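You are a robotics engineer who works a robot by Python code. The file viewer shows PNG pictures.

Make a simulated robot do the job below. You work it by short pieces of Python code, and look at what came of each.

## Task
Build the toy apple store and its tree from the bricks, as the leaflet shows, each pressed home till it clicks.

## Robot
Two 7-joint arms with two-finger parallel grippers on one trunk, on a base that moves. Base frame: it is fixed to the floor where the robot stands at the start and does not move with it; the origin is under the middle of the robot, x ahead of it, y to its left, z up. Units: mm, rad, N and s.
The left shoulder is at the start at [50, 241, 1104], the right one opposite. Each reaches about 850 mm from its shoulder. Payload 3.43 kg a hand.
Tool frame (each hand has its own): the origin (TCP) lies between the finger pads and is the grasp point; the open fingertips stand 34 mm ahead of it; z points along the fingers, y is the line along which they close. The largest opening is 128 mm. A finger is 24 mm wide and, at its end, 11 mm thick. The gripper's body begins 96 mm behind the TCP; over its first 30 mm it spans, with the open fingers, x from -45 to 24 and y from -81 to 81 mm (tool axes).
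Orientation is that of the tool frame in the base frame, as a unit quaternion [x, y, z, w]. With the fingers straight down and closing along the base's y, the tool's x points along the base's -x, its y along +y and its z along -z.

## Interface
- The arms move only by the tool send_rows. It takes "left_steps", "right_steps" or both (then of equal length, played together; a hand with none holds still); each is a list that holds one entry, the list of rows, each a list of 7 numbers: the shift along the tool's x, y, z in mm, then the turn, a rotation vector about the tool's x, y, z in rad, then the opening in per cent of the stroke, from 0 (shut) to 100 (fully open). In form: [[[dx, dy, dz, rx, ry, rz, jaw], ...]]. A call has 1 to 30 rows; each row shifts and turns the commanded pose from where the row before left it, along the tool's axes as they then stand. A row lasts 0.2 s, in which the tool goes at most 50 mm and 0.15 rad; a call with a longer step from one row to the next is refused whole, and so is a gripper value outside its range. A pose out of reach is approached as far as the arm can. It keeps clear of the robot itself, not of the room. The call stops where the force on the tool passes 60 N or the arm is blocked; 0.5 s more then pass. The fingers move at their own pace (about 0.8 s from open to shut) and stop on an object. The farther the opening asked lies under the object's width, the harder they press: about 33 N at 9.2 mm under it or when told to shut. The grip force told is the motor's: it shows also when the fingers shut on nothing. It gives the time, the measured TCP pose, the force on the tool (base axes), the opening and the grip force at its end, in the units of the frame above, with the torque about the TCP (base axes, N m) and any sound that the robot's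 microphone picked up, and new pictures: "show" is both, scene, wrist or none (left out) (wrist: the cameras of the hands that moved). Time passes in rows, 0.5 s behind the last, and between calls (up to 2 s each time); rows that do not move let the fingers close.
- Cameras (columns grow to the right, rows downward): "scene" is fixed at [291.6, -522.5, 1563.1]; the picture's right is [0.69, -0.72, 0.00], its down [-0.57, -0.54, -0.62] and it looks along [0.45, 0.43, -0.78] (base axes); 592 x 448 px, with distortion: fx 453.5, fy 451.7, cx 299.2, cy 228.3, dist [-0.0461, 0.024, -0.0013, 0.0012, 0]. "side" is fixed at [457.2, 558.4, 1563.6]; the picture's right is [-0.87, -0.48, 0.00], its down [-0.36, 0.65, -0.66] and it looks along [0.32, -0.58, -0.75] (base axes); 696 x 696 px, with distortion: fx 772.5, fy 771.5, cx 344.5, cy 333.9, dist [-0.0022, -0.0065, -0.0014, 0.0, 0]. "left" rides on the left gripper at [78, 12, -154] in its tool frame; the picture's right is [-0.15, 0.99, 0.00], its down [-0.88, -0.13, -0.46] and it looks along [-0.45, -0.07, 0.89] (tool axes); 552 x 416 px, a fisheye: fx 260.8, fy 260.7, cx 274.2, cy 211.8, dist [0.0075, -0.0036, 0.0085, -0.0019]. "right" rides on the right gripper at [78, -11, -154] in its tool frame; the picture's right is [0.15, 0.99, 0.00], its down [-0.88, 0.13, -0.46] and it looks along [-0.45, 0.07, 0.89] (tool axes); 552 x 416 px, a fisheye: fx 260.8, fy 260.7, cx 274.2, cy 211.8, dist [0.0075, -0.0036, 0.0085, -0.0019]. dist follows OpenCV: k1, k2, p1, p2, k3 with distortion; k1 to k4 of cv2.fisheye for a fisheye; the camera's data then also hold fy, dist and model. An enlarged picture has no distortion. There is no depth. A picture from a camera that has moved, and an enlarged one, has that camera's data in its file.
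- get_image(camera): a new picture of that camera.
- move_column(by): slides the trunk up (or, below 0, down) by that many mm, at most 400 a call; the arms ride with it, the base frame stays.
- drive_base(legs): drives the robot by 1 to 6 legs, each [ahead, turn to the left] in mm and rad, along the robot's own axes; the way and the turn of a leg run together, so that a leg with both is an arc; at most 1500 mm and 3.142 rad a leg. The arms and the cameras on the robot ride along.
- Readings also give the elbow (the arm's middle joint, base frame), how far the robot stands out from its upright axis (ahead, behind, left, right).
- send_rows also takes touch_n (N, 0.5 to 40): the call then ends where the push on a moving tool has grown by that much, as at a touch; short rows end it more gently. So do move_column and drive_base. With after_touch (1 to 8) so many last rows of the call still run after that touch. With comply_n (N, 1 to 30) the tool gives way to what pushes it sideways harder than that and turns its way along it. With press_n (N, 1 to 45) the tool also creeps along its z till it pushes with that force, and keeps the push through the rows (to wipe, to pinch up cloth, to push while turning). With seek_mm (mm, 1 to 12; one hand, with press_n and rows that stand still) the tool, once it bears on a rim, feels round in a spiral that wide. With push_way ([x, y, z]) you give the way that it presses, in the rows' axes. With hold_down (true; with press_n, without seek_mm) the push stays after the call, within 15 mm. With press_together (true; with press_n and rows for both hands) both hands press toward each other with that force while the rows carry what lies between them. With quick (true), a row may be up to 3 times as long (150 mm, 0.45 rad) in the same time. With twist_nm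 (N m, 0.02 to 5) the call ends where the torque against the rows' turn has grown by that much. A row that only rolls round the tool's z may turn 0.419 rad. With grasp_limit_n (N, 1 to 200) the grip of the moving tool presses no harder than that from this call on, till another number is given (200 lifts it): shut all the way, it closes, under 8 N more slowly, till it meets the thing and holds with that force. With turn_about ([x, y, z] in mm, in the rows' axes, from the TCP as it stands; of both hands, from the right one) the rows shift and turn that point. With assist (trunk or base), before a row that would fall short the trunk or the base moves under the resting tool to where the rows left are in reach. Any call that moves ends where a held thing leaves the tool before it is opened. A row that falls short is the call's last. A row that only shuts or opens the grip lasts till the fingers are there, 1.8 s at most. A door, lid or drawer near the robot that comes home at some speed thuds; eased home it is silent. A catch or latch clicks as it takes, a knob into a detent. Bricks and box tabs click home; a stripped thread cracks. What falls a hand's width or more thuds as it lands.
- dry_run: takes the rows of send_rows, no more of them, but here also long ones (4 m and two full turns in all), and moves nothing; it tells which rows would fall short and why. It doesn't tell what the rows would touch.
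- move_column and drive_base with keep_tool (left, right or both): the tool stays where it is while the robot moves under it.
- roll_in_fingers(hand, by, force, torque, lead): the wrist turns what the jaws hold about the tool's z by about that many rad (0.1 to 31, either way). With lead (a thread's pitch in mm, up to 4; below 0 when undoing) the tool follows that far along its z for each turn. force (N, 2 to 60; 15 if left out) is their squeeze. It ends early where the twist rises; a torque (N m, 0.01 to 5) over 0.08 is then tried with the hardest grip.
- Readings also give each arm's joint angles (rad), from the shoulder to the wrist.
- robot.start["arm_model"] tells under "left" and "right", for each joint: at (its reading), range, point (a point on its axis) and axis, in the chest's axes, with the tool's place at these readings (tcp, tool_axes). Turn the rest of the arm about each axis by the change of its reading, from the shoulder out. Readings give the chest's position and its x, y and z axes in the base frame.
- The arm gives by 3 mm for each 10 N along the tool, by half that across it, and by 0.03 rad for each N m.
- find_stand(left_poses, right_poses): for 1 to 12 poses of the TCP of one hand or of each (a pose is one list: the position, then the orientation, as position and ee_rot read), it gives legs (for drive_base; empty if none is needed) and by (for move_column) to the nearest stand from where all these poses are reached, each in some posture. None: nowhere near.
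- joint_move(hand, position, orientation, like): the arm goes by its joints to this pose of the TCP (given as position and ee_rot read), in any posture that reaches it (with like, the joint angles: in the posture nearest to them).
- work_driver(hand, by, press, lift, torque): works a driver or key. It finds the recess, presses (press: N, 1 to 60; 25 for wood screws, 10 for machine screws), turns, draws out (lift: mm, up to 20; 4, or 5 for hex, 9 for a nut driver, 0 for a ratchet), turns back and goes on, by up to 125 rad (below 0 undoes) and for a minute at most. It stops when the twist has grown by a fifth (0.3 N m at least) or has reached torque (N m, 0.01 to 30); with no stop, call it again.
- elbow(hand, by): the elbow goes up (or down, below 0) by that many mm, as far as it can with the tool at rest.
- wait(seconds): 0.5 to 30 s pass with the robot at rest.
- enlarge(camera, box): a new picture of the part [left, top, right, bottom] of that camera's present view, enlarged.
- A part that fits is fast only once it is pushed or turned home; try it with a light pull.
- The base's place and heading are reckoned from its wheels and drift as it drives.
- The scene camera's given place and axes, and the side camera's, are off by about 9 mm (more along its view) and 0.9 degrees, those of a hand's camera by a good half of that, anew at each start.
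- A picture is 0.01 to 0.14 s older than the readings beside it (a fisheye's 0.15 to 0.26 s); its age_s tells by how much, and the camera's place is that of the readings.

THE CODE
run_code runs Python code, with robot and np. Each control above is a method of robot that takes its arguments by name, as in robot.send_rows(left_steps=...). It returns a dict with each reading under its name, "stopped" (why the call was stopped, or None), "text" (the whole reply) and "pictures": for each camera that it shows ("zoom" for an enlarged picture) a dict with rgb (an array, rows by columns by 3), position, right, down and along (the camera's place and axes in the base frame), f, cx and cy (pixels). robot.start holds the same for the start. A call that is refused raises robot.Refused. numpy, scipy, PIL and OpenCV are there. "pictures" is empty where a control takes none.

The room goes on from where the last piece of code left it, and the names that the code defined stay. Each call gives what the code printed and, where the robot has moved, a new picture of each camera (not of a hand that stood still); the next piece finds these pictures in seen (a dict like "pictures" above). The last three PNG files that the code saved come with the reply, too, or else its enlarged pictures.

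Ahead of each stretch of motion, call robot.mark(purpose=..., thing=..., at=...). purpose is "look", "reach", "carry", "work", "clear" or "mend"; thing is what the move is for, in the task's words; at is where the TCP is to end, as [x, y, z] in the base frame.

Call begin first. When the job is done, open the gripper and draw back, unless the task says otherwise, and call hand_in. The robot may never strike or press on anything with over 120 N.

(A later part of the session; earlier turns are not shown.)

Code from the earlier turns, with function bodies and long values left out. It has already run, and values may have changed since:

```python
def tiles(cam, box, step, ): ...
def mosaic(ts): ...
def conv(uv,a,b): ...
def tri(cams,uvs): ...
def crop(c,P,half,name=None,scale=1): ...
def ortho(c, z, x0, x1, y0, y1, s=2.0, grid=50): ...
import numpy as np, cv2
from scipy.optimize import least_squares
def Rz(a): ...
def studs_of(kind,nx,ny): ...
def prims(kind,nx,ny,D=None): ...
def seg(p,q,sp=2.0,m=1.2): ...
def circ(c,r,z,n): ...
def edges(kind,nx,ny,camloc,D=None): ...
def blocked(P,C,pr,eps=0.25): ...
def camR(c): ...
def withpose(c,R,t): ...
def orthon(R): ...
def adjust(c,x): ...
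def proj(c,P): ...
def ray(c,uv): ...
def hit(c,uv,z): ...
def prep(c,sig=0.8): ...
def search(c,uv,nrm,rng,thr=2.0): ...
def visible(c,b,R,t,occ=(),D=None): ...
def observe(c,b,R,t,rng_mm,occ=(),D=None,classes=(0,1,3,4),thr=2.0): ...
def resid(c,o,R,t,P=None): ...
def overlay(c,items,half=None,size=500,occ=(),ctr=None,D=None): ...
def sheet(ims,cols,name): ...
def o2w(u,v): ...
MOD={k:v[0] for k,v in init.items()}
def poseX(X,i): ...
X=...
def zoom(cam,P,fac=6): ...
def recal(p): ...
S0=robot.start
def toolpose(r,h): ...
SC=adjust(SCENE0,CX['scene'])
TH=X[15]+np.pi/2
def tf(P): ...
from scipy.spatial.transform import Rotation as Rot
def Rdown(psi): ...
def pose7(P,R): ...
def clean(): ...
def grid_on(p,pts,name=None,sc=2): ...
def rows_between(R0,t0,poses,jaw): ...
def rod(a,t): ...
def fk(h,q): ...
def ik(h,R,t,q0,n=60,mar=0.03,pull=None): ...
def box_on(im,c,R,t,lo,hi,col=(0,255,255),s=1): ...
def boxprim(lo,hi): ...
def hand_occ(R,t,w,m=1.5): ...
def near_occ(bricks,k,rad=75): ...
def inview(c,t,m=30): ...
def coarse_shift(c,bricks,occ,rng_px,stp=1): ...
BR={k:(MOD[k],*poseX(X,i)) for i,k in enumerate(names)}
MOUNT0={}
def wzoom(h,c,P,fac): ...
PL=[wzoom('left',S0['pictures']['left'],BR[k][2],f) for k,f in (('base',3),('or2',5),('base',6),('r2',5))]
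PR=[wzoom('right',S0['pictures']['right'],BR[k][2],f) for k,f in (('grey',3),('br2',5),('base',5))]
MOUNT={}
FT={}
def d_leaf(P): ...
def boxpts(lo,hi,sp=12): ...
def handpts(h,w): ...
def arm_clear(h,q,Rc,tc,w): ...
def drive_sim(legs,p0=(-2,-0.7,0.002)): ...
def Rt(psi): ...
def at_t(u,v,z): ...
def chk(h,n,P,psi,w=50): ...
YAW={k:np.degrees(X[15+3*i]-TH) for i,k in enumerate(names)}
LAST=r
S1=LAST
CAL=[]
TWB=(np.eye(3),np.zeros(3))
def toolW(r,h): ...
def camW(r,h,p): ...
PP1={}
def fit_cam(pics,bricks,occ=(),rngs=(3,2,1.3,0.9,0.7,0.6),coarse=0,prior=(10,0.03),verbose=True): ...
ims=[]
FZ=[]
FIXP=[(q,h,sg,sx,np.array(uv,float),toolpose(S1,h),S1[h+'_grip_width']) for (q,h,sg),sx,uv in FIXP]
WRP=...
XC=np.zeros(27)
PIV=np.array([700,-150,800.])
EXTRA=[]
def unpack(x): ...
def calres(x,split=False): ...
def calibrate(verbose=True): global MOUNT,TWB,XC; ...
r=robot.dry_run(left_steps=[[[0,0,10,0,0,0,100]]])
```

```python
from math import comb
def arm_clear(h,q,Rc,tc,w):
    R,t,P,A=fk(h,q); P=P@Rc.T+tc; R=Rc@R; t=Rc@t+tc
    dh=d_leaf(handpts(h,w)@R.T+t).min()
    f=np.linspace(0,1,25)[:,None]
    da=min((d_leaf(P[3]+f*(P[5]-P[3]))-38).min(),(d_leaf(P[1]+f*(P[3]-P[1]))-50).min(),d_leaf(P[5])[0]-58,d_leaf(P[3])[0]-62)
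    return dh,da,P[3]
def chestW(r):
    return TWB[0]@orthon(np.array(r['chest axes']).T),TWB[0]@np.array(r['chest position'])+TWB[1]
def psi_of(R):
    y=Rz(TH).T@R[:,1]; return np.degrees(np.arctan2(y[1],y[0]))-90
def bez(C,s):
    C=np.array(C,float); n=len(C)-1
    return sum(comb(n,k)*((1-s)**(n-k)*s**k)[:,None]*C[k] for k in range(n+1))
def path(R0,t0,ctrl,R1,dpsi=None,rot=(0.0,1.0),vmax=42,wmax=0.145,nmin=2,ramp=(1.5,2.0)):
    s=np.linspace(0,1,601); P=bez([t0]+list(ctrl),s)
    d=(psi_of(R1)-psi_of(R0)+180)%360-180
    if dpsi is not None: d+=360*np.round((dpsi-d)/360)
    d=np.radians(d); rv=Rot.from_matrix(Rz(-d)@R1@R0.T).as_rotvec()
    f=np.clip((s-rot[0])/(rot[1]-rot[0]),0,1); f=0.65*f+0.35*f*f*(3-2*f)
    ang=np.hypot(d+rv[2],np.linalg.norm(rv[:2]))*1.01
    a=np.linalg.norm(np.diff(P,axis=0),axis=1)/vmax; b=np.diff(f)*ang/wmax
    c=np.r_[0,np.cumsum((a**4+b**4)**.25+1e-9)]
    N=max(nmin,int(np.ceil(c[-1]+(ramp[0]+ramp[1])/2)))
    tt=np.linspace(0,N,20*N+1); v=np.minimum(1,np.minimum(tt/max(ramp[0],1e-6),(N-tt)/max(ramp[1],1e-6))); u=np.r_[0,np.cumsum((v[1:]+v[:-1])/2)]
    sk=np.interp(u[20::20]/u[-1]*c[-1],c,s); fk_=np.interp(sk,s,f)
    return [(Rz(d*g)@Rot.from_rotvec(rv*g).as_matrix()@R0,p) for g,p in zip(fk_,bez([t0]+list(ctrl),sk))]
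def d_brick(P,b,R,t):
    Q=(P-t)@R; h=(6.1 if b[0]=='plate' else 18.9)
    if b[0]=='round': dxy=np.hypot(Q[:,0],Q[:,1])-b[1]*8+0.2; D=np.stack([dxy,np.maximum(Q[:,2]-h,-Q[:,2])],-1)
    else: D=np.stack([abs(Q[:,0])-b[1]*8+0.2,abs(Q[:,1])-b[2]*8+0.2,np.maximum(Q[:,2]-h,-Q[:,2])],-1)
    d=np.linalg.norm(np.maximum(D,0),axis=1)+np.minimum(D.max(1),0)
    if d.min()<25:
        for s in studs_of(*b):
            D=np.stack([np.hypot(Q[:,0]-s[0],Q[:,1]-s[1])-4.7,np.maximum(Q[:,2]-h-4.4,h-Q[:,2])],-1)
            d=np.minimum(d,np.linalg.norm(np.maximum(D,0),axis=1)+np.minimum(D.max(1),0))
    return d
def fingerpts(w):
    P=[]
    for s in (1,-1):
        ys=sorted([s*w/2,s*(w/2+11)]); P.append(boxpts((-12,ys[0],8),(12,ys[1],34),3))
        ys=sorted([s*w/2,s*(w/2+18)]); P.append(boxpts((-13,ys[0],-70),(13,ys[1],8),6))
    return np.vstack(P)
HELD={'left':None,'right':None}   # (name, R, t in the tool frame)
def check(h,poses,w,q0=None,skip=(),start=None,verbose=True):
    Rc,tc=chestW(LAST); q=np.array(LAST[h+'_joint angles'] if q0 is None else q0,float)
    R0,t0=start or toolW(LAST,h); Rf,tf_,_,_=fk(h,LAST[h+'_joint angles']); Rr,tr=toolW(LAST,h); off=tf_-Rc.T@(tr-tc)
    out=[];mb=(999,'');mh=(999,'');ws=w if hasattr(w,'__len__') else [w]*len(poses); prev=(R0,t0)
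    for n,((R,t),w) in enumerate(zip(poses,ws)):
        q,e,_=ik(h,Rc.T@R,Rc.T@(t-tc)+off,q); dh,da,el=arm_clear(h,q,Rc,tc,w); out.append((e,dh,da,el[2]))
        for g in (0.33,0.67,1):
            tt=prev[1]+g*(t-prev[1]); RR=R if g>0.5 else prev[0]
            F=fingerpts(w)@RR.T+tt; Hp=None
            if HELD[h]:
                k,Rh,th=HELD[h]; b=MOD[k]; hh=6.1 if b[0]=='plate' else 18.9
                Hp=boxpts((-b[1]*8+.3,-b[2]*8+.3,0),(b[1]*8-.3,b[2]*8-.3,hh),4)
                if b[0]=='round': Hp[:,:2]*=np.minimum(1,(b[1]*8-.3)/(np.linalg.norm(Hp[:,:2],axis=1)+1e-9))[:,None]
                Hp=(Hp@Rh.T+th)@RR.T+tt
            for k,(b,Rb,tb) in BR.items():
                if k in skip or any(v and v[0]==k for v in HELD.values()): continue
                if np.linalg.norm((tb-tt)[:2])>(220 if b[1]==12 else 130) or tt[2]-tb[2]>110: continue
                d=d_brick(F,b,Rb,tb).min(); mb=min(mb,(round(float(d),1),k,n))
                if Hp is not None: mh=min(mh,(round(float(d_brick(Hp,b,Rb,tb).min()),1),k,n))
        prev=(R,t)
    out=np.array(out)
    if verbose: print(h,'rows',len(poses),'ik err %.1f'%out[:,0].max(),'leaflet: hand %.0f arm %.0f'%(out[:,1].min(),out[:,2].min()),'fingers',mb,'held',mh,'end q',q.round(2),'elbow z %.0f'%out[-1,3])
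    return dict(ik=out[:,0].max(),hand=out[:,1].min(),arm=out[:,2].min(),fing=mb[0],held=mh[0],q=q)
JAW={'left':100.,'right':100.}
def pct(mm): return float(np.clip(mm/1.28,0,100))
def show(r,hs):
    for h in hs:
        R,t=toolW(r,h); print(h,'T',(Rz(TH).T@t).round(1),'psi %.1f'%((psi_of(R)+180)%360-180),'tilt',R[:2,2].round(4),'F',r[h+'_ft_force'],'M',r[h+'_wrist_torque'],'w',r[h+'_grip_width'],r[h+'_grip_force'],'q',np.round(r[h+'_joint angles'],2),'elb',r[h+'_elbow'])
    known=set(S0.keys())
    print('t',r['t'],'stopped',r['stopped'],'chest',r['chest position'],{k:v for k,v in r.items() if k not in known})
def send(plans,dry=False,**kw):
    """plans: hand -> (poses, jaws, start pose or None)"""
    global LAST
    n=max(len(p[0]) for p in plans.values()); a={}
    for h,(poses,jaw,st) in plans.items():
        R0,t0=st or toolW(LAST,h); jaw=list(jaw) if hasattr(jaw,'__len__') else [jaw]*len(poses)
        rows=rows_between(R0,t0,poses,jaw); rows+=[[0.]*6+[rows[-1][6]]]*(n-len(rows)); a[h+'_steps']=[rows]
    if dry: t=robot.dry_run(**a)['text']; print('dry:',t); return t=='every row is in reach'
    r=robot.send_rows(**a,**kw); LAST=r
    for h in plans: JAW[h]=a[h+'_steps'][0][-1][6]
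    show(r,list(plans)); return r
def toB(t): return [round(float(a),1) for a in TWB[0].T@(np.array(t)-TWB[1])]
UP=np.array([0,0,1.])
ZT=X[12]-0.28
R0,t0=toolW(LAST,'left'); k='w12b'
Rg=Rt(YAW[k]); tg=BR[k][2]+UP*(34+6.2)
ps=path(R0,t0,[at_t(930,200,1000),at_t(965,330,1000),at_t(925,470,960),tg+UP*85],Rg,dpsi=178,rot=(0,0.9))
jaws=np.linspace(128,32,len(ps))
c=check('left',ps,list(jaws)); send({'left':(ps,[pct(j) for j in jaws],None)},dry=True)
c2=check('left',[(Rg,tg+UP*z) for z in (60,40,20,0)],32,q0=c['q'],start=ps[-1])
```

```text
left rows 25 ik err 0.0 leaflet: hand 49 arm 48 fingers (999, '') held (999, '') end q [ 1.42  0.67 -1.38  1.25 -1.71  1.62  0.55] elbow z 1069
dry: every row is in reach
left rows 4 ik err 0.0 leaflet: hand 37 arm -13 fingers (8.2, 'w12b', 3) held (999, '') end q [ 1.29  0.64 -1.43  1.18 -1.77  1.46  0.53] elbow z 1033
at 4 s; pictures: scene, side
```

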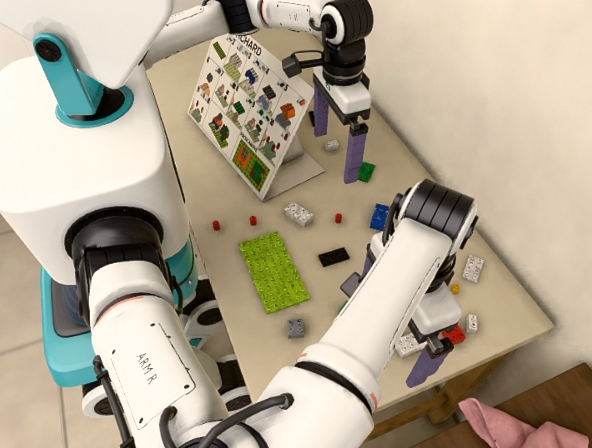

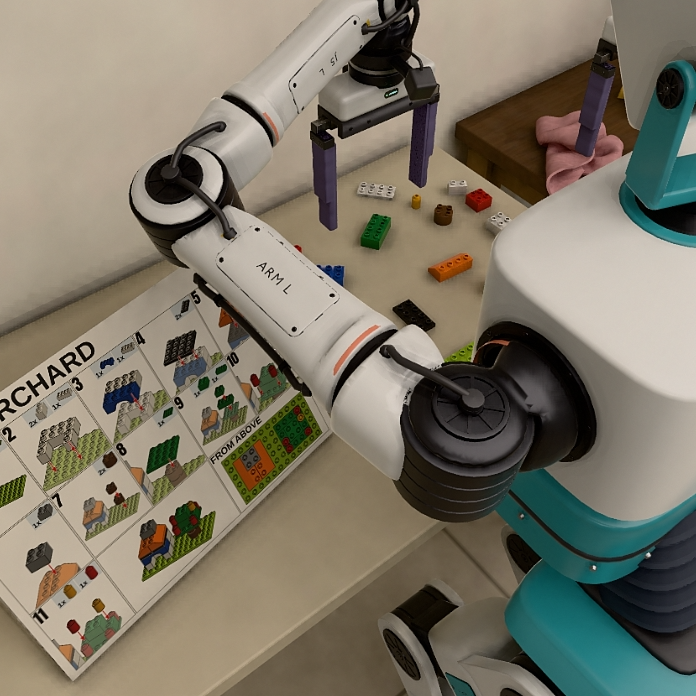

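```python
ps=path(R0,t0,[at_t(930,200,1005),at_t(965,330,1005),at_t(925,470,990),tg+UP*150],Rg,dpsi=178,rot=(0,0.95))
jaws=np.linspace(128,32,len(ps)); c=check('left',ps,list(jaws))
robot.mark(purpose='reach',thing='white 1x2 brick',at=toB(tg))
r=send({'left':(ps,[pct(j) for j in jaws],None)})
print('target',(Rz(TH).T@ps[-1][1]).round(1),psi_of(ps[-1][0]))
```

```text
left rows 25 ik err 0.0 leaflet: hand 60 arm 89 fingers (999, '') held (999, '') end q [ 1.53  0.66 -1.36  1.24 -1.66  1.74  0.56] elbow z 1097
left T [916.1 467.4 911.1] psi 178.1 tilt [0.0039 0.0004] F [-0.3, -0.5, 0.6] M [0.0, 0.0, 0.01] w 32.0 0.1 q [ 1.65  0.68 -1.58  1.25 -1.53  1.63  0.56] elb [842.9, 302.4, 1126.4]
t 9.9 stopped None chest [395.6, 43.6, 1106.1] {"left joints allow a turn about the tool's z of": [3.491, -2.443]}
target [914.5 468.  911.4] -181.7217585423996
at 10 s; pictures: scene, left, side
```

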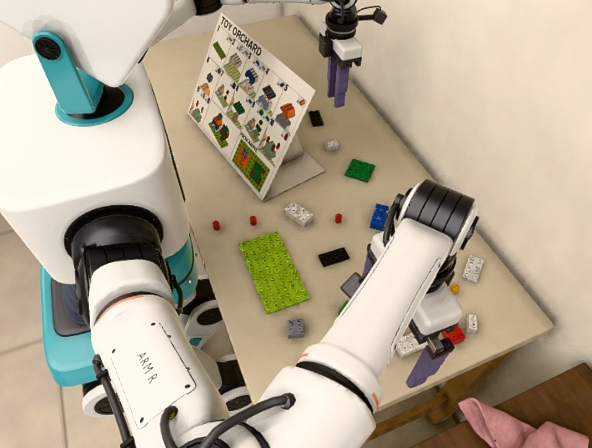

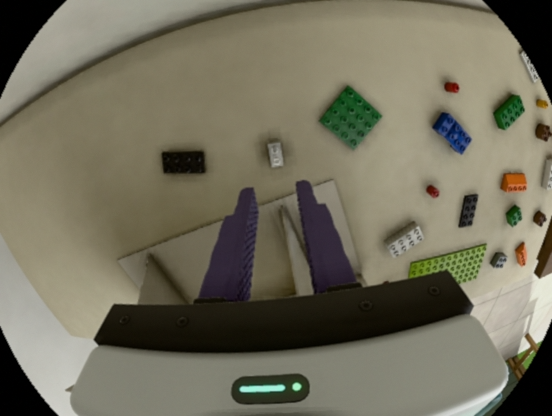

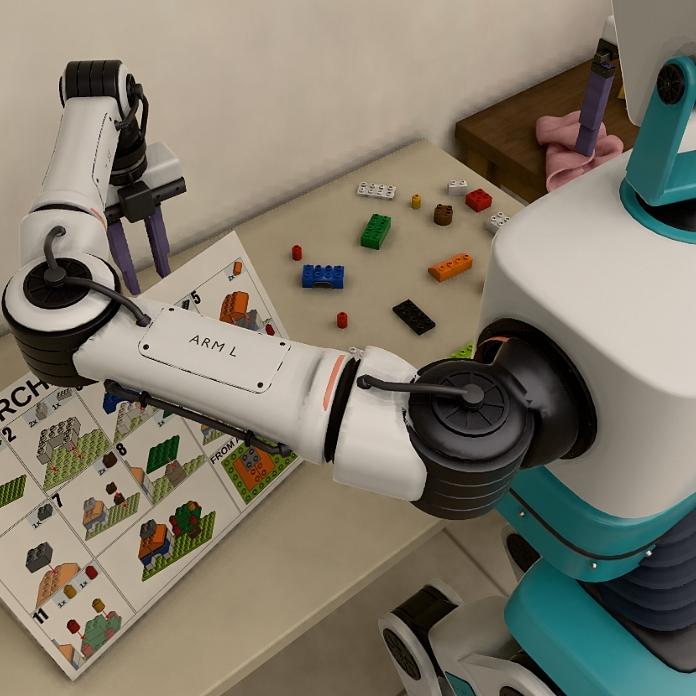

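```python
def look(h,lst,bricks=None,coarse=8,add=True,img=None,half=150,rngs=(2.5,2,1.5,1.0,0.7,0.6,0.5),extra_occ=()):
    """locate the hand against known bricks; returns the tool pose in W"""
    c=camW(LAST,h,S0['pictures'][h])
    PP=[camW(LAST,h,wzoom(h,c,BR[k][2] if isinstance(k,str) else k,f)) for k,f in lst]; clean()
    R,t=toolW(LAST,h); occ=hand_occ(R,t,LAST[h+'_grip_width'],3)+list(extra_occ)
    B={k:v for k,v in BR.items() if (bricks is None or k in bricks) and not any(x and x[0]==k for x in HELD.values())}
    if HELD[h]:
        k,Rh,th=HELD[h]; b=MOD[k]; occ.append((boxprim((-b[1]*8-1.5,-b[2]*8-1.5,-1.5),(b[1]*8+1.5,b[2]*8+1.5,12 if b[0]=='plate' else 25)),R@Rh,R@th+t))
    Rc,tc,O=fit_cam(PP,B,occ,coarse=coarse,rngs=rngs,prior=(2,0.005))
    if add: CAL.append((h,*toolpose(LAST,h),Rc,tc,1))
    Rw=Rc@MOUNT[h][0].T; tw=tc-Rw@MOUNT[h][1]; print(h,'vision - reading',(Rz(TH).T@(tw-t)).round(2),(Rz(TH).T@Rot.from_matrix(Rw@R.T).as_rotvec()).round(4))
    PP=[withpose(p,Rc,tc) for p in PP]
    return Rw,tw,PP,occ
def fit_brick(pics,b,R,t,occ=(),dof='xyr',rngs=(2,1.3,0.9,0.6,0.5),verbose=None,pri=(3,3,3,.05,.05,.1),classes=None):
    x=np.zeros(6); free=np.array([c in dof for c in 'xyzabr']); cen=np.array([0,0,6. if b[0]=='plate' else 14.])
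    def pose(x):
        R1=Rot.from_rotvec(x[3:]).as_matrix()@R; return R1,t+R@cen+x[:3]-R1@cen
    for p in pics: prep(p)
    for rng in rngs:
        O=[]
        for c in pics:
            if not inview(c,t,30 if b[1]<12 else 100): continue
            mm=np.linalg.norm(t-c['position'])/c['f']
            cl=classes or ((0,1,2,6) if rng>1.4 and b[0]!='round' else ((0,1,2,4,6) if mm>0.33 else (0,1,2,3,4,6)))
            o=observe(c,b,*pose(x),rng,occ,classes=cl)
            if o is not None and len(o['idx'])>3: O.append((c,o))
        def fun(v):
            y=np.zeros(6); y[free]=v
            return np.concatenate([resid(c,o,*pose(y))*np.where(o['K']==2,0.5,1.0)/max(0.45*o['mmpx'],0.2*rng) for c,o in O]+[v/np.array(pri)[free]])
        s=least_squares(fun,x[free],loss='cauchy',x_scale=np.array([1,1,1,.03,.03,.03])[free]); x[free]=s.x
    e=np.abs(np.concatenate([resid(c,o,*pose(x)) for c,o in O]))
    if verbose: print(verbose,'n',len(e),'med %.3f'%np.median(e),'inl %.2f'%(e<0.25).mean(),'shift(T)',(Rz(TH).T@x[:3]).round(2),(Rz(TH).T@x[3:]).round(4))
    return pose(x)
Rw,tw,PP,occ=look('left',[('w12b',2.5),('w12b',6),('bk2',5),('g44',5),('arch',5),('w24a',5),('or1',5)])
calibrate()
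for k in ('w12b','bk2','g44'):
    BR[k]=(MOD[k],*fit_brick(PP+[SC],*BR[k],verbose=k))
sheet([overlay(PP[0],[v for v in BR.values() if inview(PP[0],v[2])],half=170,size=800,occ=occ,ctr=BR['w12b'][2])],1,'a.png')
Rc,tc=chestW(LAST)
def swivel_scan(h,R,t,w):
    q=np.array(LAST[h+'_joint angles'])
    for j3 in (-1.6,-1.9,-2.1,-2.3,-2.5):
        qq=q.copy()
        for it in range(12):
            qq[2]=j3; qq,e,_=ik(h,Rc.T@R,Rc.T@(t-tc),qq)
        dh,da,el=arm_clear(h,qq,Rc,tc,w); print('  ',qq.round(2),'err %.1f hand %.0f arm %.0f elbow z %.0f'%(e,dh,da,el[2]))
print('here'); swivel_scan('left',*toolW(LAST,'left'),32)
print('w12b'); swivel_scan('left',Rg,tg,32)
print('bk2'); swivel_scan('left',Rt(168),BR['bk2'][2]+UP*34.5,80)
print('g44'); swivel_scan('left',Rt(134),BR['g44'][2]+UP*34.5,80)
```

```text
coarse [0.7 0. ] 1.55
fit_cam n 5588 med px 0.32 inl 0.78 dx [-0.09 -0.78  1.44] [ 0.0044 -0.0015  0.0035]
left vision - reading [ 0.12 -0.33  1.53] [0.0046 0.0004 0.0035]
TWB0 [-0.4   1.74  1.91] [ 0.0001 -0.0001  0.0013] TWB1 [0.73 1.61 1.21] [ 0.0009 -0.0004 -0.0076] finger [11.52 34.    0.71]
left [  85.45    9.49 -156.56] [-0.0015 -0.0047 -0.0055]
right [  82.74   -9.13 -153.2 ] [-0.0049 -0.0003  0.0084]
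[[-0.2 -0.9  0.1  0.2  0.3  0.3]
 [ 0.2  1.2 -0.  -0.2 -0.5 -0.1]
 [ 0.4 -1.2 -0.6 -0.  -0.2 -0.6]
 [ 1.2  0.   1.   0.6 -0.1 -0.2]
 [-0.3 -0.4  1.   0.5 -0.   1. ]]
rms [0.6, 0.89, 0.88, 0] []
w12b n 393 med 0.133 inl 0.76 shift(T) [ 0.05 -0.01  0.  ] [0.     0.     0.0096]
bk2 n 704 med 0.146 inl 0.70 shift(T) [0.05 0.01 0.  ] [ 0.      0.     -0.0007]
g44 n 1130 med 0.102 inl 0.87 shift(T) [-0.02  0.03  0.  ] [0.     0.     0.0005]
here
   [ 1.67  0.68 -1.6   1.25 -1.51  1.62  0.56] err 0.0 hand 63 arm 112 elbow z 1131
   [ 1.84  0.65 -1.9   1.25 -1.32  1.48  0.54] err 0.0 hand 63 arm 130 elbow z 1169
   [ 1.94  0.61 -2.1   1.25 -1.18  1.39  0.51] err 0.0 hand 63 arm 133 elbow z 1195
   [ 2.04  0.55 -2.3   1.25 -1.03  1.29  0.46] err 0.0 hand 63 arm 133 elbow z 1220
   [ 2.13  0.47 -2.5   1.25 -0.85  1.2   0.39] err 0.0 hand 63 arm 133 elbow z 1243
w12b
   [ 1.38  0.65 -1.6   1.19 -1.66  1.38  0.54] err 0.1 hand 36 arm -2 elbow z 1057
   [ 1.54  0.63 -1.9   1.19 -1.46  1.24  0.54] err 0.1 hand 36 arm 13 elbow z 1093
   [ 1.64  0.59 -2.1   1.19 -1.32  1.14  0.52] err 0.0 hand 36 arm 21 elbow z 1117
   [ 1.74  0.53 -2.3   1.19 -1.15  1.05  0.48] err 0.0 hand 36 arm 29 elbow z 1140
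   [ 1.82  0.45 -2.5   1.19 -0.96  0.95  0.42] err 0.0 hand 36 arm 34 elbow z 1162
bk2
   [ 1.37  0.77 -1.6   0.95 -1.59  1.35 -0.01] err 0.0 hand 71 arm -1 elbow z 1059
   [ 1.51  0.75 -1.9   0.95 -1.39  1.24 -0.01] err 0.1 hand 71 arm 12 elbow z 1086
   [ 1.59  0.72 -2.1   0.95 -1.24  1.17 -0.04] err 0.0 hand 71 arm 20 elbow z 1103
   [ 1.67  0.67 -2.3   0.95 -1.08  1.1  -0.07] err 0.0 hand 71 arm 28 elbow z 1120
   [ 1.74  0.61 -2.5   0.95 -0.89  1.03 -0.12] err 0.0 hand 71 arm 35 elbow z 1135
g44
   [ 1.38  0.32 -1.6   0.91 -1.66  1.39 -0.18] err 0.1 hand 52 arm -6 elbow z 1049
   [ 1.5   0.3  -1.9   0.91 -1.4   1.26 -0.19] err 0.0 hand 52 arm 10 elbow z 1081
   [ 1.58  0.26 -2.1   0.91 -1.22  1.17 -0.21] err 0.0 hand 52 arm 18 elbow z 1102
   [ 1.66  0.21 -2.3   0.91 -1.02  1.09 -0.25] err 0.0 hand 52 arm 25 elbow z 1121
   [ 1.72  0.14 -2.5   0.91 -0.8   1.02 -0.32] err 0.0 hand 52 arm 29 elbow z 1138
at 10 s; pictures: a.png
```

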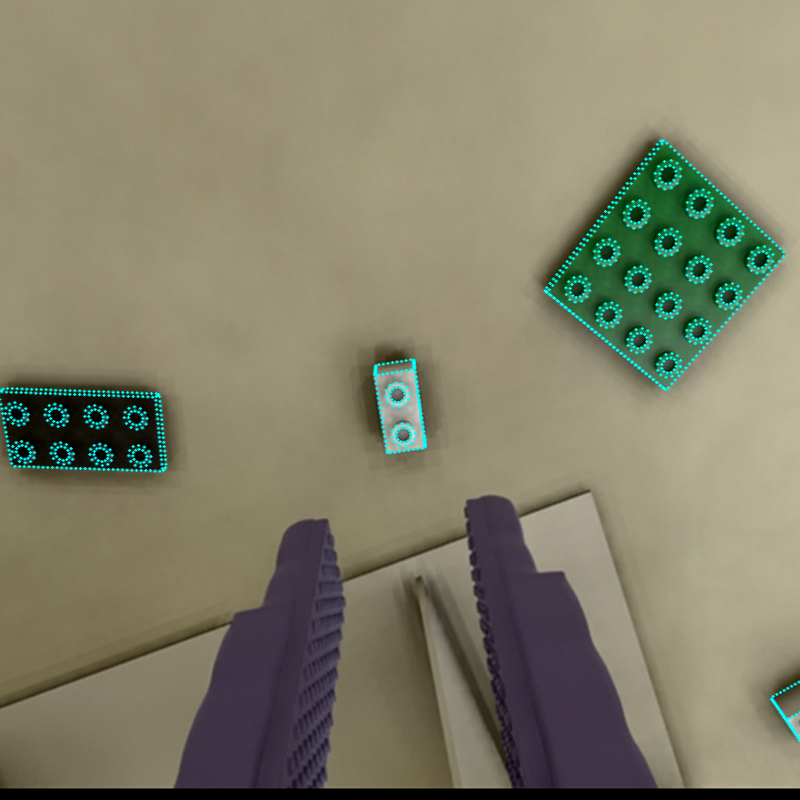

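```python
robot.mark(purpose='reach',thing='white 1x2 brick',at=toB(tg))
LAST=robot.elbow(hand='left',by=115); show(LAST,['left'])
k='w12b'; YAW[k]=np.degrees(np.arctan2(*(Rz(TH).T@BR[k][1])[1::-1,0]))
Rg=Rt(YAW[k]); tg=BR[k][2]+UP*(34+6.0)
R0,t0=toolW(LAST,'left')
ps=path(R0,t0,[tg+UP*45],Rg); c=check('left',ps,32)
assert c['arm']>35
r=send({'left':(ps,JAW['left'],None)})
print('target',(Rz(TH).T@ps[-1][1]).round(1),psi_of(ps[-1][0]))
print(arm_clear('left',LAST['left_joint angles'],*chestW(LAST),32))
```

```text
left T [916.7 467.3 911.6] psi 178.1 tilt [0.0047 0.002 ] F [0.0, 0.5, -0.6] M [0.0, 0.03, -0.01] w 32.0 0.0 q [ 2.14  0.46 -2.51  1.25 -0.84  1.2   0.38] elb [817.1, 257.8, 1243.0]
t 11.7 stopped None chest [394.9, 43.9, 1105.1] {}
left rows 5 ik err 0.0 leaflet: hand 42 arm 60 fingers (33.1, 'w12b', 4) held (999, '') end q [ 1.94  0.45 -2.54  1.24 -0.9   1.01  0.41] elbow z 1194
left T [914.2 467.6 806.4] psi 178.9 tilt [-0.004  -0.0001] F [-0.1, 0.2, 0.2] M [0.04, -0.01, 0.01] w 32.0 0.0 q [ 1.81  0.56 -2.24  1.23 -1.17  1.15  0.51] elb [844.1, 273.6, 1158.0]
t 13.2 stopped None chest [394.8, 43.8, 1105.1] {"left joints allow a turn about the tool's z of": [3.491, -2.618]}
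target [914.6 468.  806.2] -181.17108506155034
(np.float64(42.73561034470219), np.float64(60.683585200454075), array([ 847.36729999,  274.68341154, 1159.22734187]))
at 13 s; pictures: scene, left, side
```

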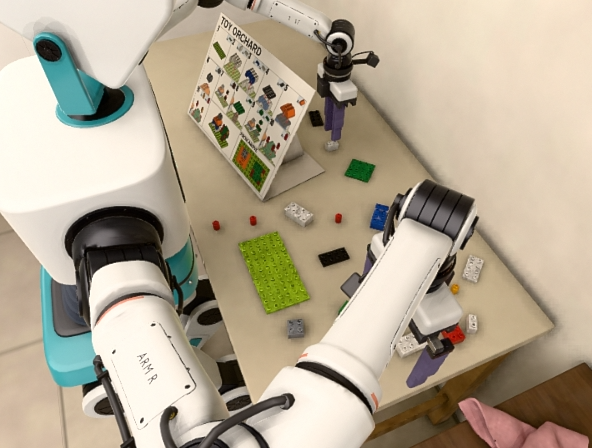

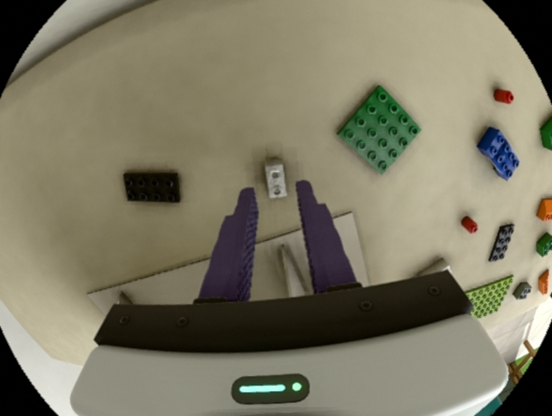

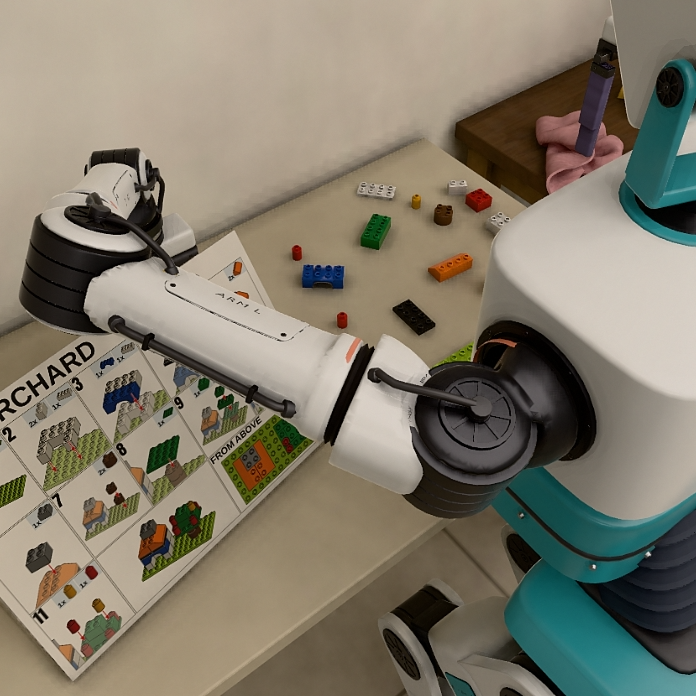

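```python
Rw,tw,PP,occ=look('left',[('w12b',2.2),('w12b',6),('bk2',4),('g44',4),('arch',5)],coarse=0)
calibrate()
tg=BR['w12b'][2]+UP*(34+7.0)
R0,t0=toolW(LAST,'left')
ps=path(R0,t0,[tg],Rg,vmax=16); c=check('left',ps,32)
assert c['arm']>20
r=send({'left':(ps,JAW['left'],None)},touch_n=8)
print('target',(Rz(TH).T@ps[-1][1]).round(1),psi_of(ps[-1][0]))
print(arm_clear('left',LAST['left_joint angles'],*chestW(LAST),32))
Rw,tw,PP,occ=look('left',[('w12b',2.2),('w12b',5),('bk2',4),('g44',4),('arch',5)],coarse=0)
print('brick in tool',(Rw.T@(BR['w12b'][2]-tw)).round(2))
z=zoom('scene',BR['w12b'][2]+UP*10); clean()
im=z['rgb'].copy()
for sg in (1,-1):
    ys=sorted([sg*16,sg*27]); box_on(im,z,Rw,tw,(-12,ys[0],4),(12,ys[1],34))
sheet([overlay(PP[1],[BR['w12b']],half=40,size=600,occ=occ),cv2.resize(im[120:330,190:400],(600,600),interpolation=cv2.INTER_CUBIC)],2,'a.png')
```

```text
fit_cam n 2402 med px 0.30 inl 0.83 dx [ 1.05  0.76 -0.09] [0.0004 0.0044 0.0045]
left vision - reading [-0.03  0.5   0.25] [-0.0014  0.0041  0.0045]
TWB0 [-0.37  1.64  1.73] [-0.      0.0001  0.0009] TWB1 [0.71 1.7  1.22] [ 0.0014 -0.     -0.0072] finger [11.55 34.    0.74]
left [  85.7     9.26 -156.62] [-0.0021 -0.0056 -0.0066]
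right [  82.84   -9.14 -153.24] [-0.0049 -0.0006  0.0083]
[[-0.2 -0.9  0.1  0.1  0.5  0.1]
 [ 0.2  1.2 -0.1 -0.2 -0.4  0. ]
 [ 0.4 -1.2 -0.7 -0.2  0.  -1.1]
 [ 1.1  0.   1.   0.5 -0.1 -0.3]
 [-0.4 -0.7  0.8  0.3 -0.7  0.3]
 [ 0.3  0.6  0.2  0.   1.5  1.6]]
rms [0.67, 0.89, 0.92, 0] []
left rows 5 ik err 0.0 leaflet: hand 36 arm 29 fingers (8.1, 'w12b', 3) held (999, '') end q [ 1.72  0.54 -2.25  1.19 -1.19  1.08  0.5 ] elbow z 1136
left T [913.  467.8 760.2] psi 178.9 tilt [-0.0063  0.0007] F [1.3, -0.2, -0.6] M [0.01, 0.01, 0.01] w 32.0 0.1 q [ 1.69  0.56 -2.18  1.19 -1.24  1.11  0.52] elb [848.0, 273.6, 1121.1]
t 15.4 stopped None chest [394.1, 44.2, 1102.8] {"left joints allow a turn about the tool's z of": [3.491, -2.618]}
target [914.6 468.  762.2] -181.17108506155034
(np.float64(34.13103702682008), np.float64(22.868616766467582), array([ 850.67242126,  272.64255722, 1124.79033653]))
fit_cam n 1747 med px 0.29 inl 0.84 dx [0.03 0.91 2.68] [-0.0002 -0.0004  0.0016]
left vision - reading [-0.29  0.7   2.64] [-0.     -0.0004  0.0016]
brick in tool [ 2.07  0.41 41.69]
at 15 s; pictures: scene, left, side, a.png
```

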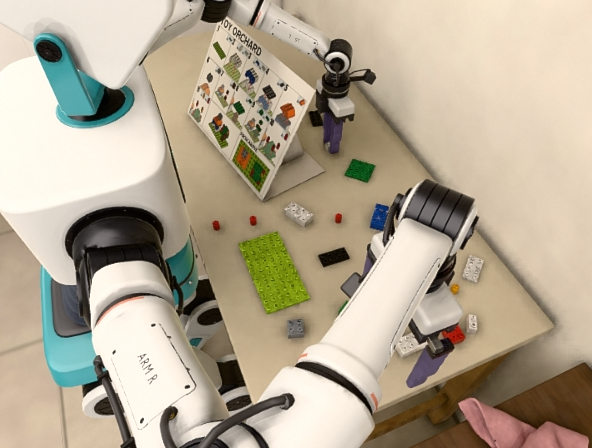

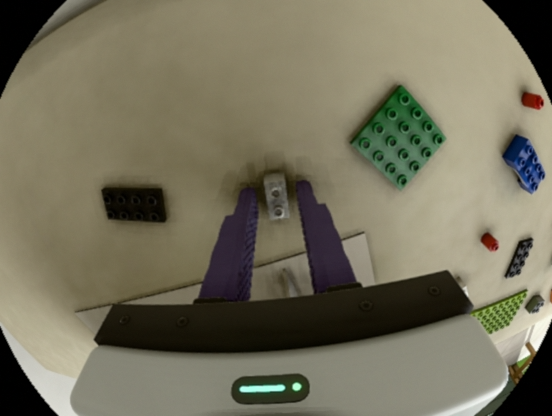

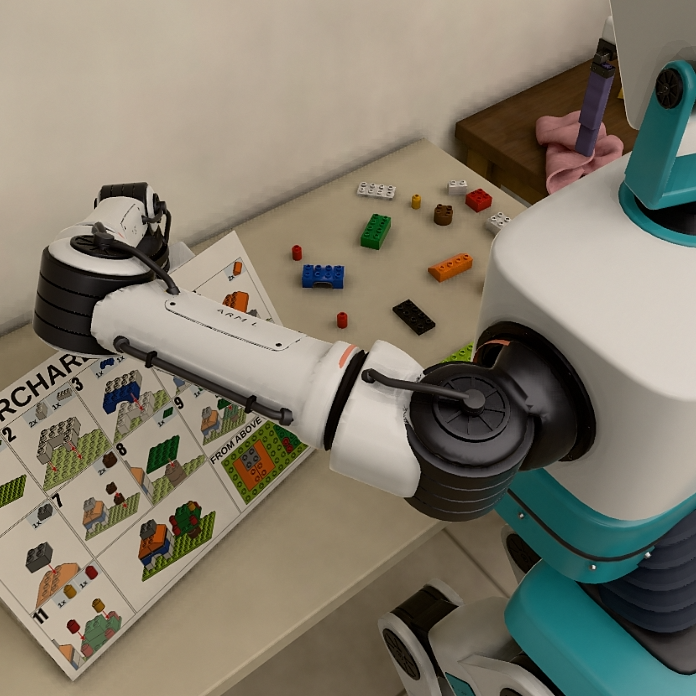

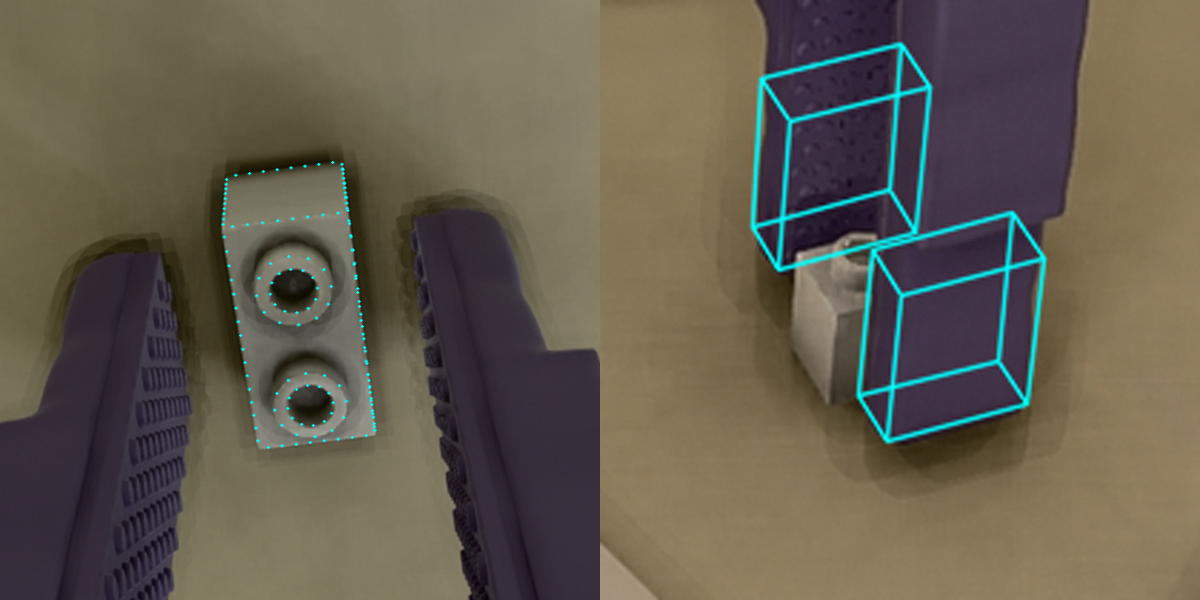

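```python
EST={'left':(Rw,tw),'right':toolW(LAST,'right')}
def move(h,poses,jaw=None,**kw):
    r=send({h:(poses,JAW[h] if jaw is None else jaw,EST[h])},**kw)
    EST[h]=poses[-1] if r['stopped'] is None else toolW(r,h)
    return r
def held_fit(h,img=None,fac=None,dof='xyzabr',pri=(2,1,1,.02,.03,.02),rngs=(2,1.3,0.9,0.6,0.5,0.4)):
    k,Rh,th=HELD[h]; b=MOD[k]
    c=withpose(S0['pictures'][h],*MOUNT[h]); fac=fac or (6 if b[1]<=2 else 4.3)
    p=withpose(wzoom(h,c,th+Rh@[0,0,12],fac),*MOUNT[h]); clean()
    R,t=EST[h]; p=withpose(p,R@MOUNT[h][0],R@MOUNT[h][1]+t)
    occ=hand_occ(R,t,LAST[h+'_grip_width']+1.5,0.3)
    Rb,tb=fit_brick([p],b,R@Rh,R@th+t,occ,dof=dof,verbose='held',pri=pri,rngs=rngs)
    HELD[h]=(k,R.T@Rb,R.T@(tb-t)); print('in tool',HELD[h][2].round(2),'z axis',HELD[h][1][:,2].round(4),'yaw %.2f'%np.degrees(np.arctan2(HELD[h][1][1,0],HELD[h][1][0,0])))
    return overlay(p,[(b,Rb,tb)],half=22 if b[1]==1 else (30 if b[1]<=2 else 46),size=600,occ=occ),p
def grasp(h,k,**kw):
    R,t=EST[h]; r=move(h,[(R,t)],0.,**kw)
    Rh,th=R.T@BR[k][1],R.T@(BR[k][2]-t); th[1]=0; HELD[h]=(k,Rh,th); return r
robot.mark(purpose='reach',thing='white 1x2 brick',at=toB(tw))
r=grasp('left','w12b'); print(r['text'])
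im,p=held_fit('left'); sheet([im],1,'a.png')
```

```text
left T [914.1 468.9 760.9] psi 178.7 tilt [0.002  0.0009] F [-0.4, 0.1, 0.5] M [-0.02, -0.03, 0.0] w 14.4 33.0 q [ 1.69  0.57 -2.18  1.2  -1.25  1.1   0.52] elb [849.3, 274.5, 1124.3]
t 16.2 stopped None chest [394.1, 44.2, 1102.8] {'left_mean force': [0.02, -0.07, -0.06], 'right_mean force': [-0.11, 0.16, 0.14], "left joints allow a turn about the tool's z of": [3.491, -2.618]}
t: 16.2
left_position: [1023.1, 64.4, 759.4]
left_ee_rot: [0.977, -0.212, 0.001, 0.0]
left_ft_force: [-0.4, 0.1, 0.5]
left_mean force: [0.02, -0.07, -0.06]
left_wrist_torque: [-0.02, -0.03, 0.0]
left_grip_width: 14.4
left_grip_force: 33.0
left_joint angles: [1.691, 0.567, -2.185, 1.201, -1.251, 1.103, 0.52]
left_elbow: [849.3, 274.5, 1124.3]
right_position: [580.6, -429.0, 987.8]
right_ee_rot: [0.209, 0.978, 0.001, 0.0]
right_ft_force: [0.6, 0.4, -0.4]
right_mean force: [-0.11, 0.16, 0.14]
right_wrist_torque: [0.01, -0.03, -0.02]
right_grip_width: 128.0
right_grip_force: 0.1
right_joint angles: [-0.309, 2.014, 0.492, 2.035, -1.129, 1.511, -2.512]
right_elbow: [282.9, -471.0, 1234.5]
left joints allow a turn about the tool's z of: [3.491, -2.618]
trunk travel left (down, up): [-275.0, 126.0]
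robot x, y, heading: [393.0, 45.0, -0.421]
stands out: [665.0, 280.0, 467.0, 590.0]
chest position: [394.1, 44.2, 1102.8]
chest axes: [[0.9128, -0.4084, 0.0], [0.4084, 0.9128, 0.0], [0.0, 0.0, 1.0]]
held n 83 med 0.088 inl 0.89 shift(T) [-0.05 -0.08  1.66] [-0.0038  0.0297 -0.0016]
in tool [ 1.59  0.15 40.02] z axis [ 0.024  -0.0023 -0.9997] yaw -179.70
at 16 s; pictures: scene, left, side, a.png
```

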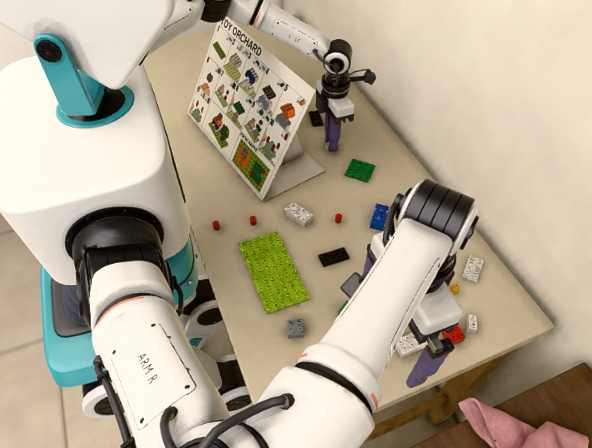

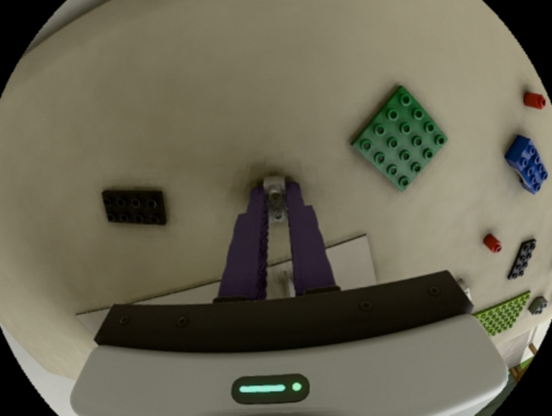

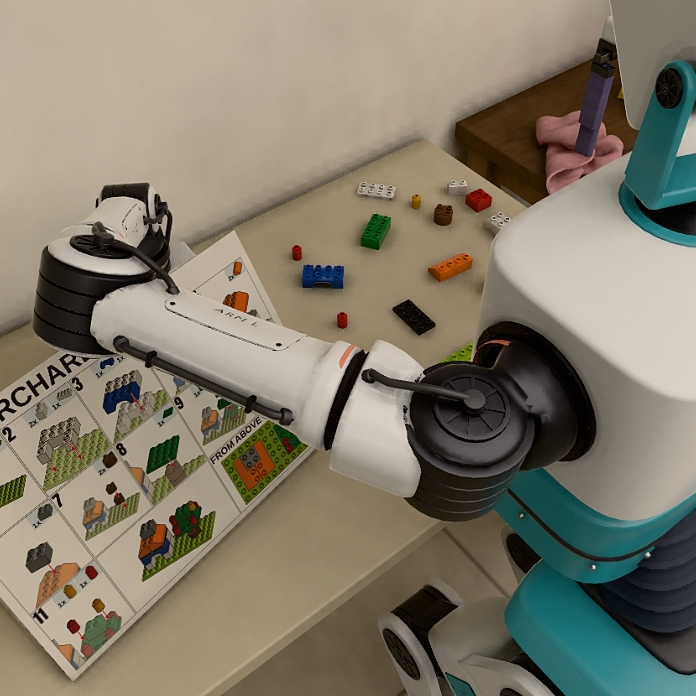

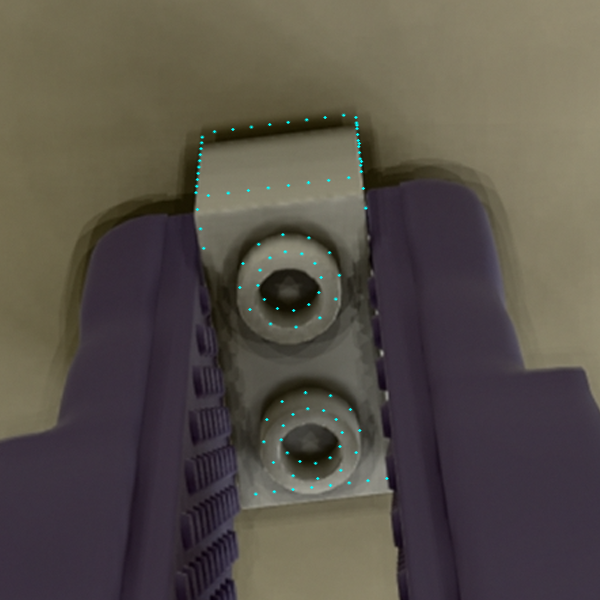

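```python
CAL.pop()
def coarse_brick(p,b,R,t,occ,rng=3):
    mm=np.linalg.norm(t-p['position'])/p['f']; stp=max(1,int(0.25/mm))
    d,q=coarse_shift(p,{'b':(b,R,t)},occ,int(rng/mm)//stp*stp,stp)
    top=t+R@[0,0,12]; return t+hit(p,proj(p,top)+d,top[2])-top
def held_fit(h,fac=None,dof='xyr',pri=(2,1,1,.02,.03,.03),rngs=(1.0,0.7,0.5,0.4),coarse=3):
    k,Rh,th=HELD[h]; b=MOD[k]
    c=withpose(S0['pictures'][h],*MOUNT[h]); fac=fac or (6 if b[1]<=2 else 4.3)
    p=wzoom(h,c,th+Rh@[0,0,12],fac); clean()
    R,t=EST[h]; p=withpose(p,R@MOUNT[h][0],R@MOUNT[h][1]+t); prep(p)
    occ=hand_occ(R,t,LAST[h+'_grip_width']+2.5,0.1)
    Rb,tb=R@Rh,R@th+t
    if coarse: tb=coarse_brick(p,b,Rb,tb,occ,coarse)
    Rb,tb=fit_brick([p],b,Rb,tb,occ,dof=dof,verbose='held',pri=pri,rngs=rngs)
    R6,t6=fit_brick([p],b,Rb,tb,occ,dof='xyzabr',verbose='  (6 dof)',pri=(2,2,2,.05,.05,.05),rngs=(0.6,0.4))
    HELD[h]=(k,R.T@Rb,R.T@(tb-t)); print('in tool',HELD[h][2].round(2),'z axis',HELD[h][1][:,2].round(4),'yaw %.2f'%np.degrees(np.arctan2(HELD[h][1][1,0],HELD[h][1][0,0])))
    return overlay(p,[(b,Rb,tb)],half=22 if b[1]==1 else (30 if b[1]<=2 else 46),size=600,occ=occ),p
Rw,tw,PP,occ=look('left',[('w12b',2.2),('bk2',4),('g44',4),('arch',5)],coarse=0)
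EST['left']=(Rw,tw); print((Rz(TH).T@tw).round(1))
k='w12b'; HELD['left']=(k,Rw.T@BR[k][1],Rw.T@(BR[k][2]-tw))
im,p=held_fit('left'); sheet([im],1,'a.png')
```

```text
fit_cam n 1417 med px 0.28 inl 0.86 dx [-1.21 -0.01  0.04] [-0.0008 -0.0032 -0.001 ]
left vision - reading [-0.59 -0.33 -0.22] [ 0.0006 -0.0032 -0.001 ]
[913.5 468.6 760.7]
held n 140 med 0.088 inl 0.89 shift(T) [0.03 0.13 0.  ] [ 0.      0.     -0.0158]
  (6 dof) n 147 med 0.065 inl 0.96 shift(T) [ 0.61 -0.03  1.28] [ 0.0038  0.0016 -0.0018]
in tool [ 0.57 -0.05 39.54] z axis [ 0.0046 -0.0023 -1.    ] yaw -179.29
at 16 s; pictures: a.png
```

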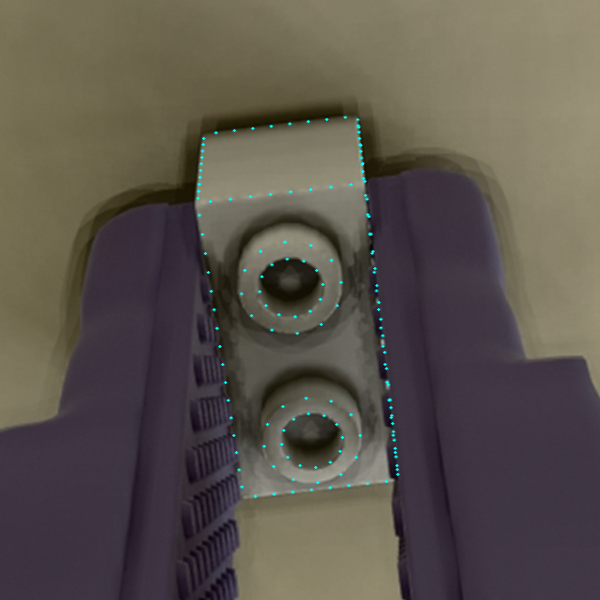

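```python
PLAN={'w12b':(1,1.5,6.4,90),'w12a':(4,1.5,6.4,90),'w24b':(2.5,3.5,6.4,0),'w24a':(2.5,3.5,25.6,0),'arch':(2.5,1.5,25.6,0),
'bk2':(1.5,2.5,44.8,90),'bk1':(3.5,2.5,44.8,90),'or1':(1.5,2.5,51.2,-90),'or2':(3.5,2.5,51.2,90),'grey':(2.5,3.5,70.4,0),
'br2':(8.5,2.5,6.4,0),'br1':(8.5,2.5,25.6,0),'g44':(8.5,2.5,44.8,0),'g24':(8.5,2.5,51.2,0),'g22':(8.5,2.5,70.4,0),
'r4':(10,4,51.2,0),'r3':(10,1,51.2,0),'r2':(7,1,51.2,0),'yel':(10,3,70.4,0),'r1':(7,2,70.4,0)}
BUILT=[]
def seat(k,base=None):
    i,j,z,yw=PLAN[k]; Rb,tb=base or BR['base'][1:]
    return Rb@Rz(np.radians(yw)),tb+Rb@[(i-5.5)*16,(j-2.5)*16,z]
def place_pose(h,psi,base=None,level=1.0):
    """tool pose that seats the held brick, of the brick's like turns the one nearest to psi"""
    k,Rh,th=HELD[h]; b=MOD[k]; Rs,ts=seat(k,base)
    if b[1]==1 and b[2]==1:
        R=Rs@Rh.T; R=Rz(np.radians((psi+np.degrees(np.arctan2(*(Rz(TH).T@Rs)[1::-1,0]))+90-psi_of(R)+180)%360-180))@R
    else:
        n=1 if b[0]=='slope' else (4 if b[1]==b[2] else 2)
        R=min([Rs@Rz(2*np.pi*i/n)@Rh.T for i in range(n)],key=lambda R:abs((psi_of(R)-psi+180)%360-180))
    return R,ts-R@th
def still(ps,n=1): return list(ps)+[ps[-1]]*n
h='left'; Rp,tp=place_pose(h,180); print((Rz(TH).T@tp).round(1),psi_of(Rp))
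R0,t0=EST[h]
ps=still(path(R0,t0,[t0+UP*130,at_t(950,290,905),at_t(850,170,900),tp+UP*110,tp+UP*90,tp+UP*11],Rp,ramp=(2,3)),1)
c=check(h,ps,16,start=EST[h]); ok=send({h:(ps,0.,EST[h])},dry=True)
assert ok and c['arm']>20 and c['hand']>25
robot.mark(purpose='carry',thing='white 1x2 brick',at=toB(tp))
r=move(h,ps)
```

```text
[611.5 228.2 767.1] -179.28723893641853
left rows 18 ik err 0.0 leaflet: hand 26 arm 29 fingers (12.3, 'base', 16) held (6.9, 'base', 16) end q [ 1.99  0.03 -2.23  2.19 -1.56  0.82  2.04] elbow z 1219
dry: every row is in reach
left T [613.1 225.2 783.1] psi -179.1 tilt [-0.0023 -0.0002] F [-0.3, 0.4, 0.4] M [-0.02, 0.04, 0.01] w 14.3 32.5 q [ 1.99  0.05 -2.22  2.18 -1.54  0.83  2.01] elb [803.2, 125.7, 1218.0]
t 20.1 stopped None chest [394.6, 43.5, 1104.6] {"left joints allow a turn about the tool's z of": [4.887, -1.047]}
at 20 s; pictures: scene, left, side
```

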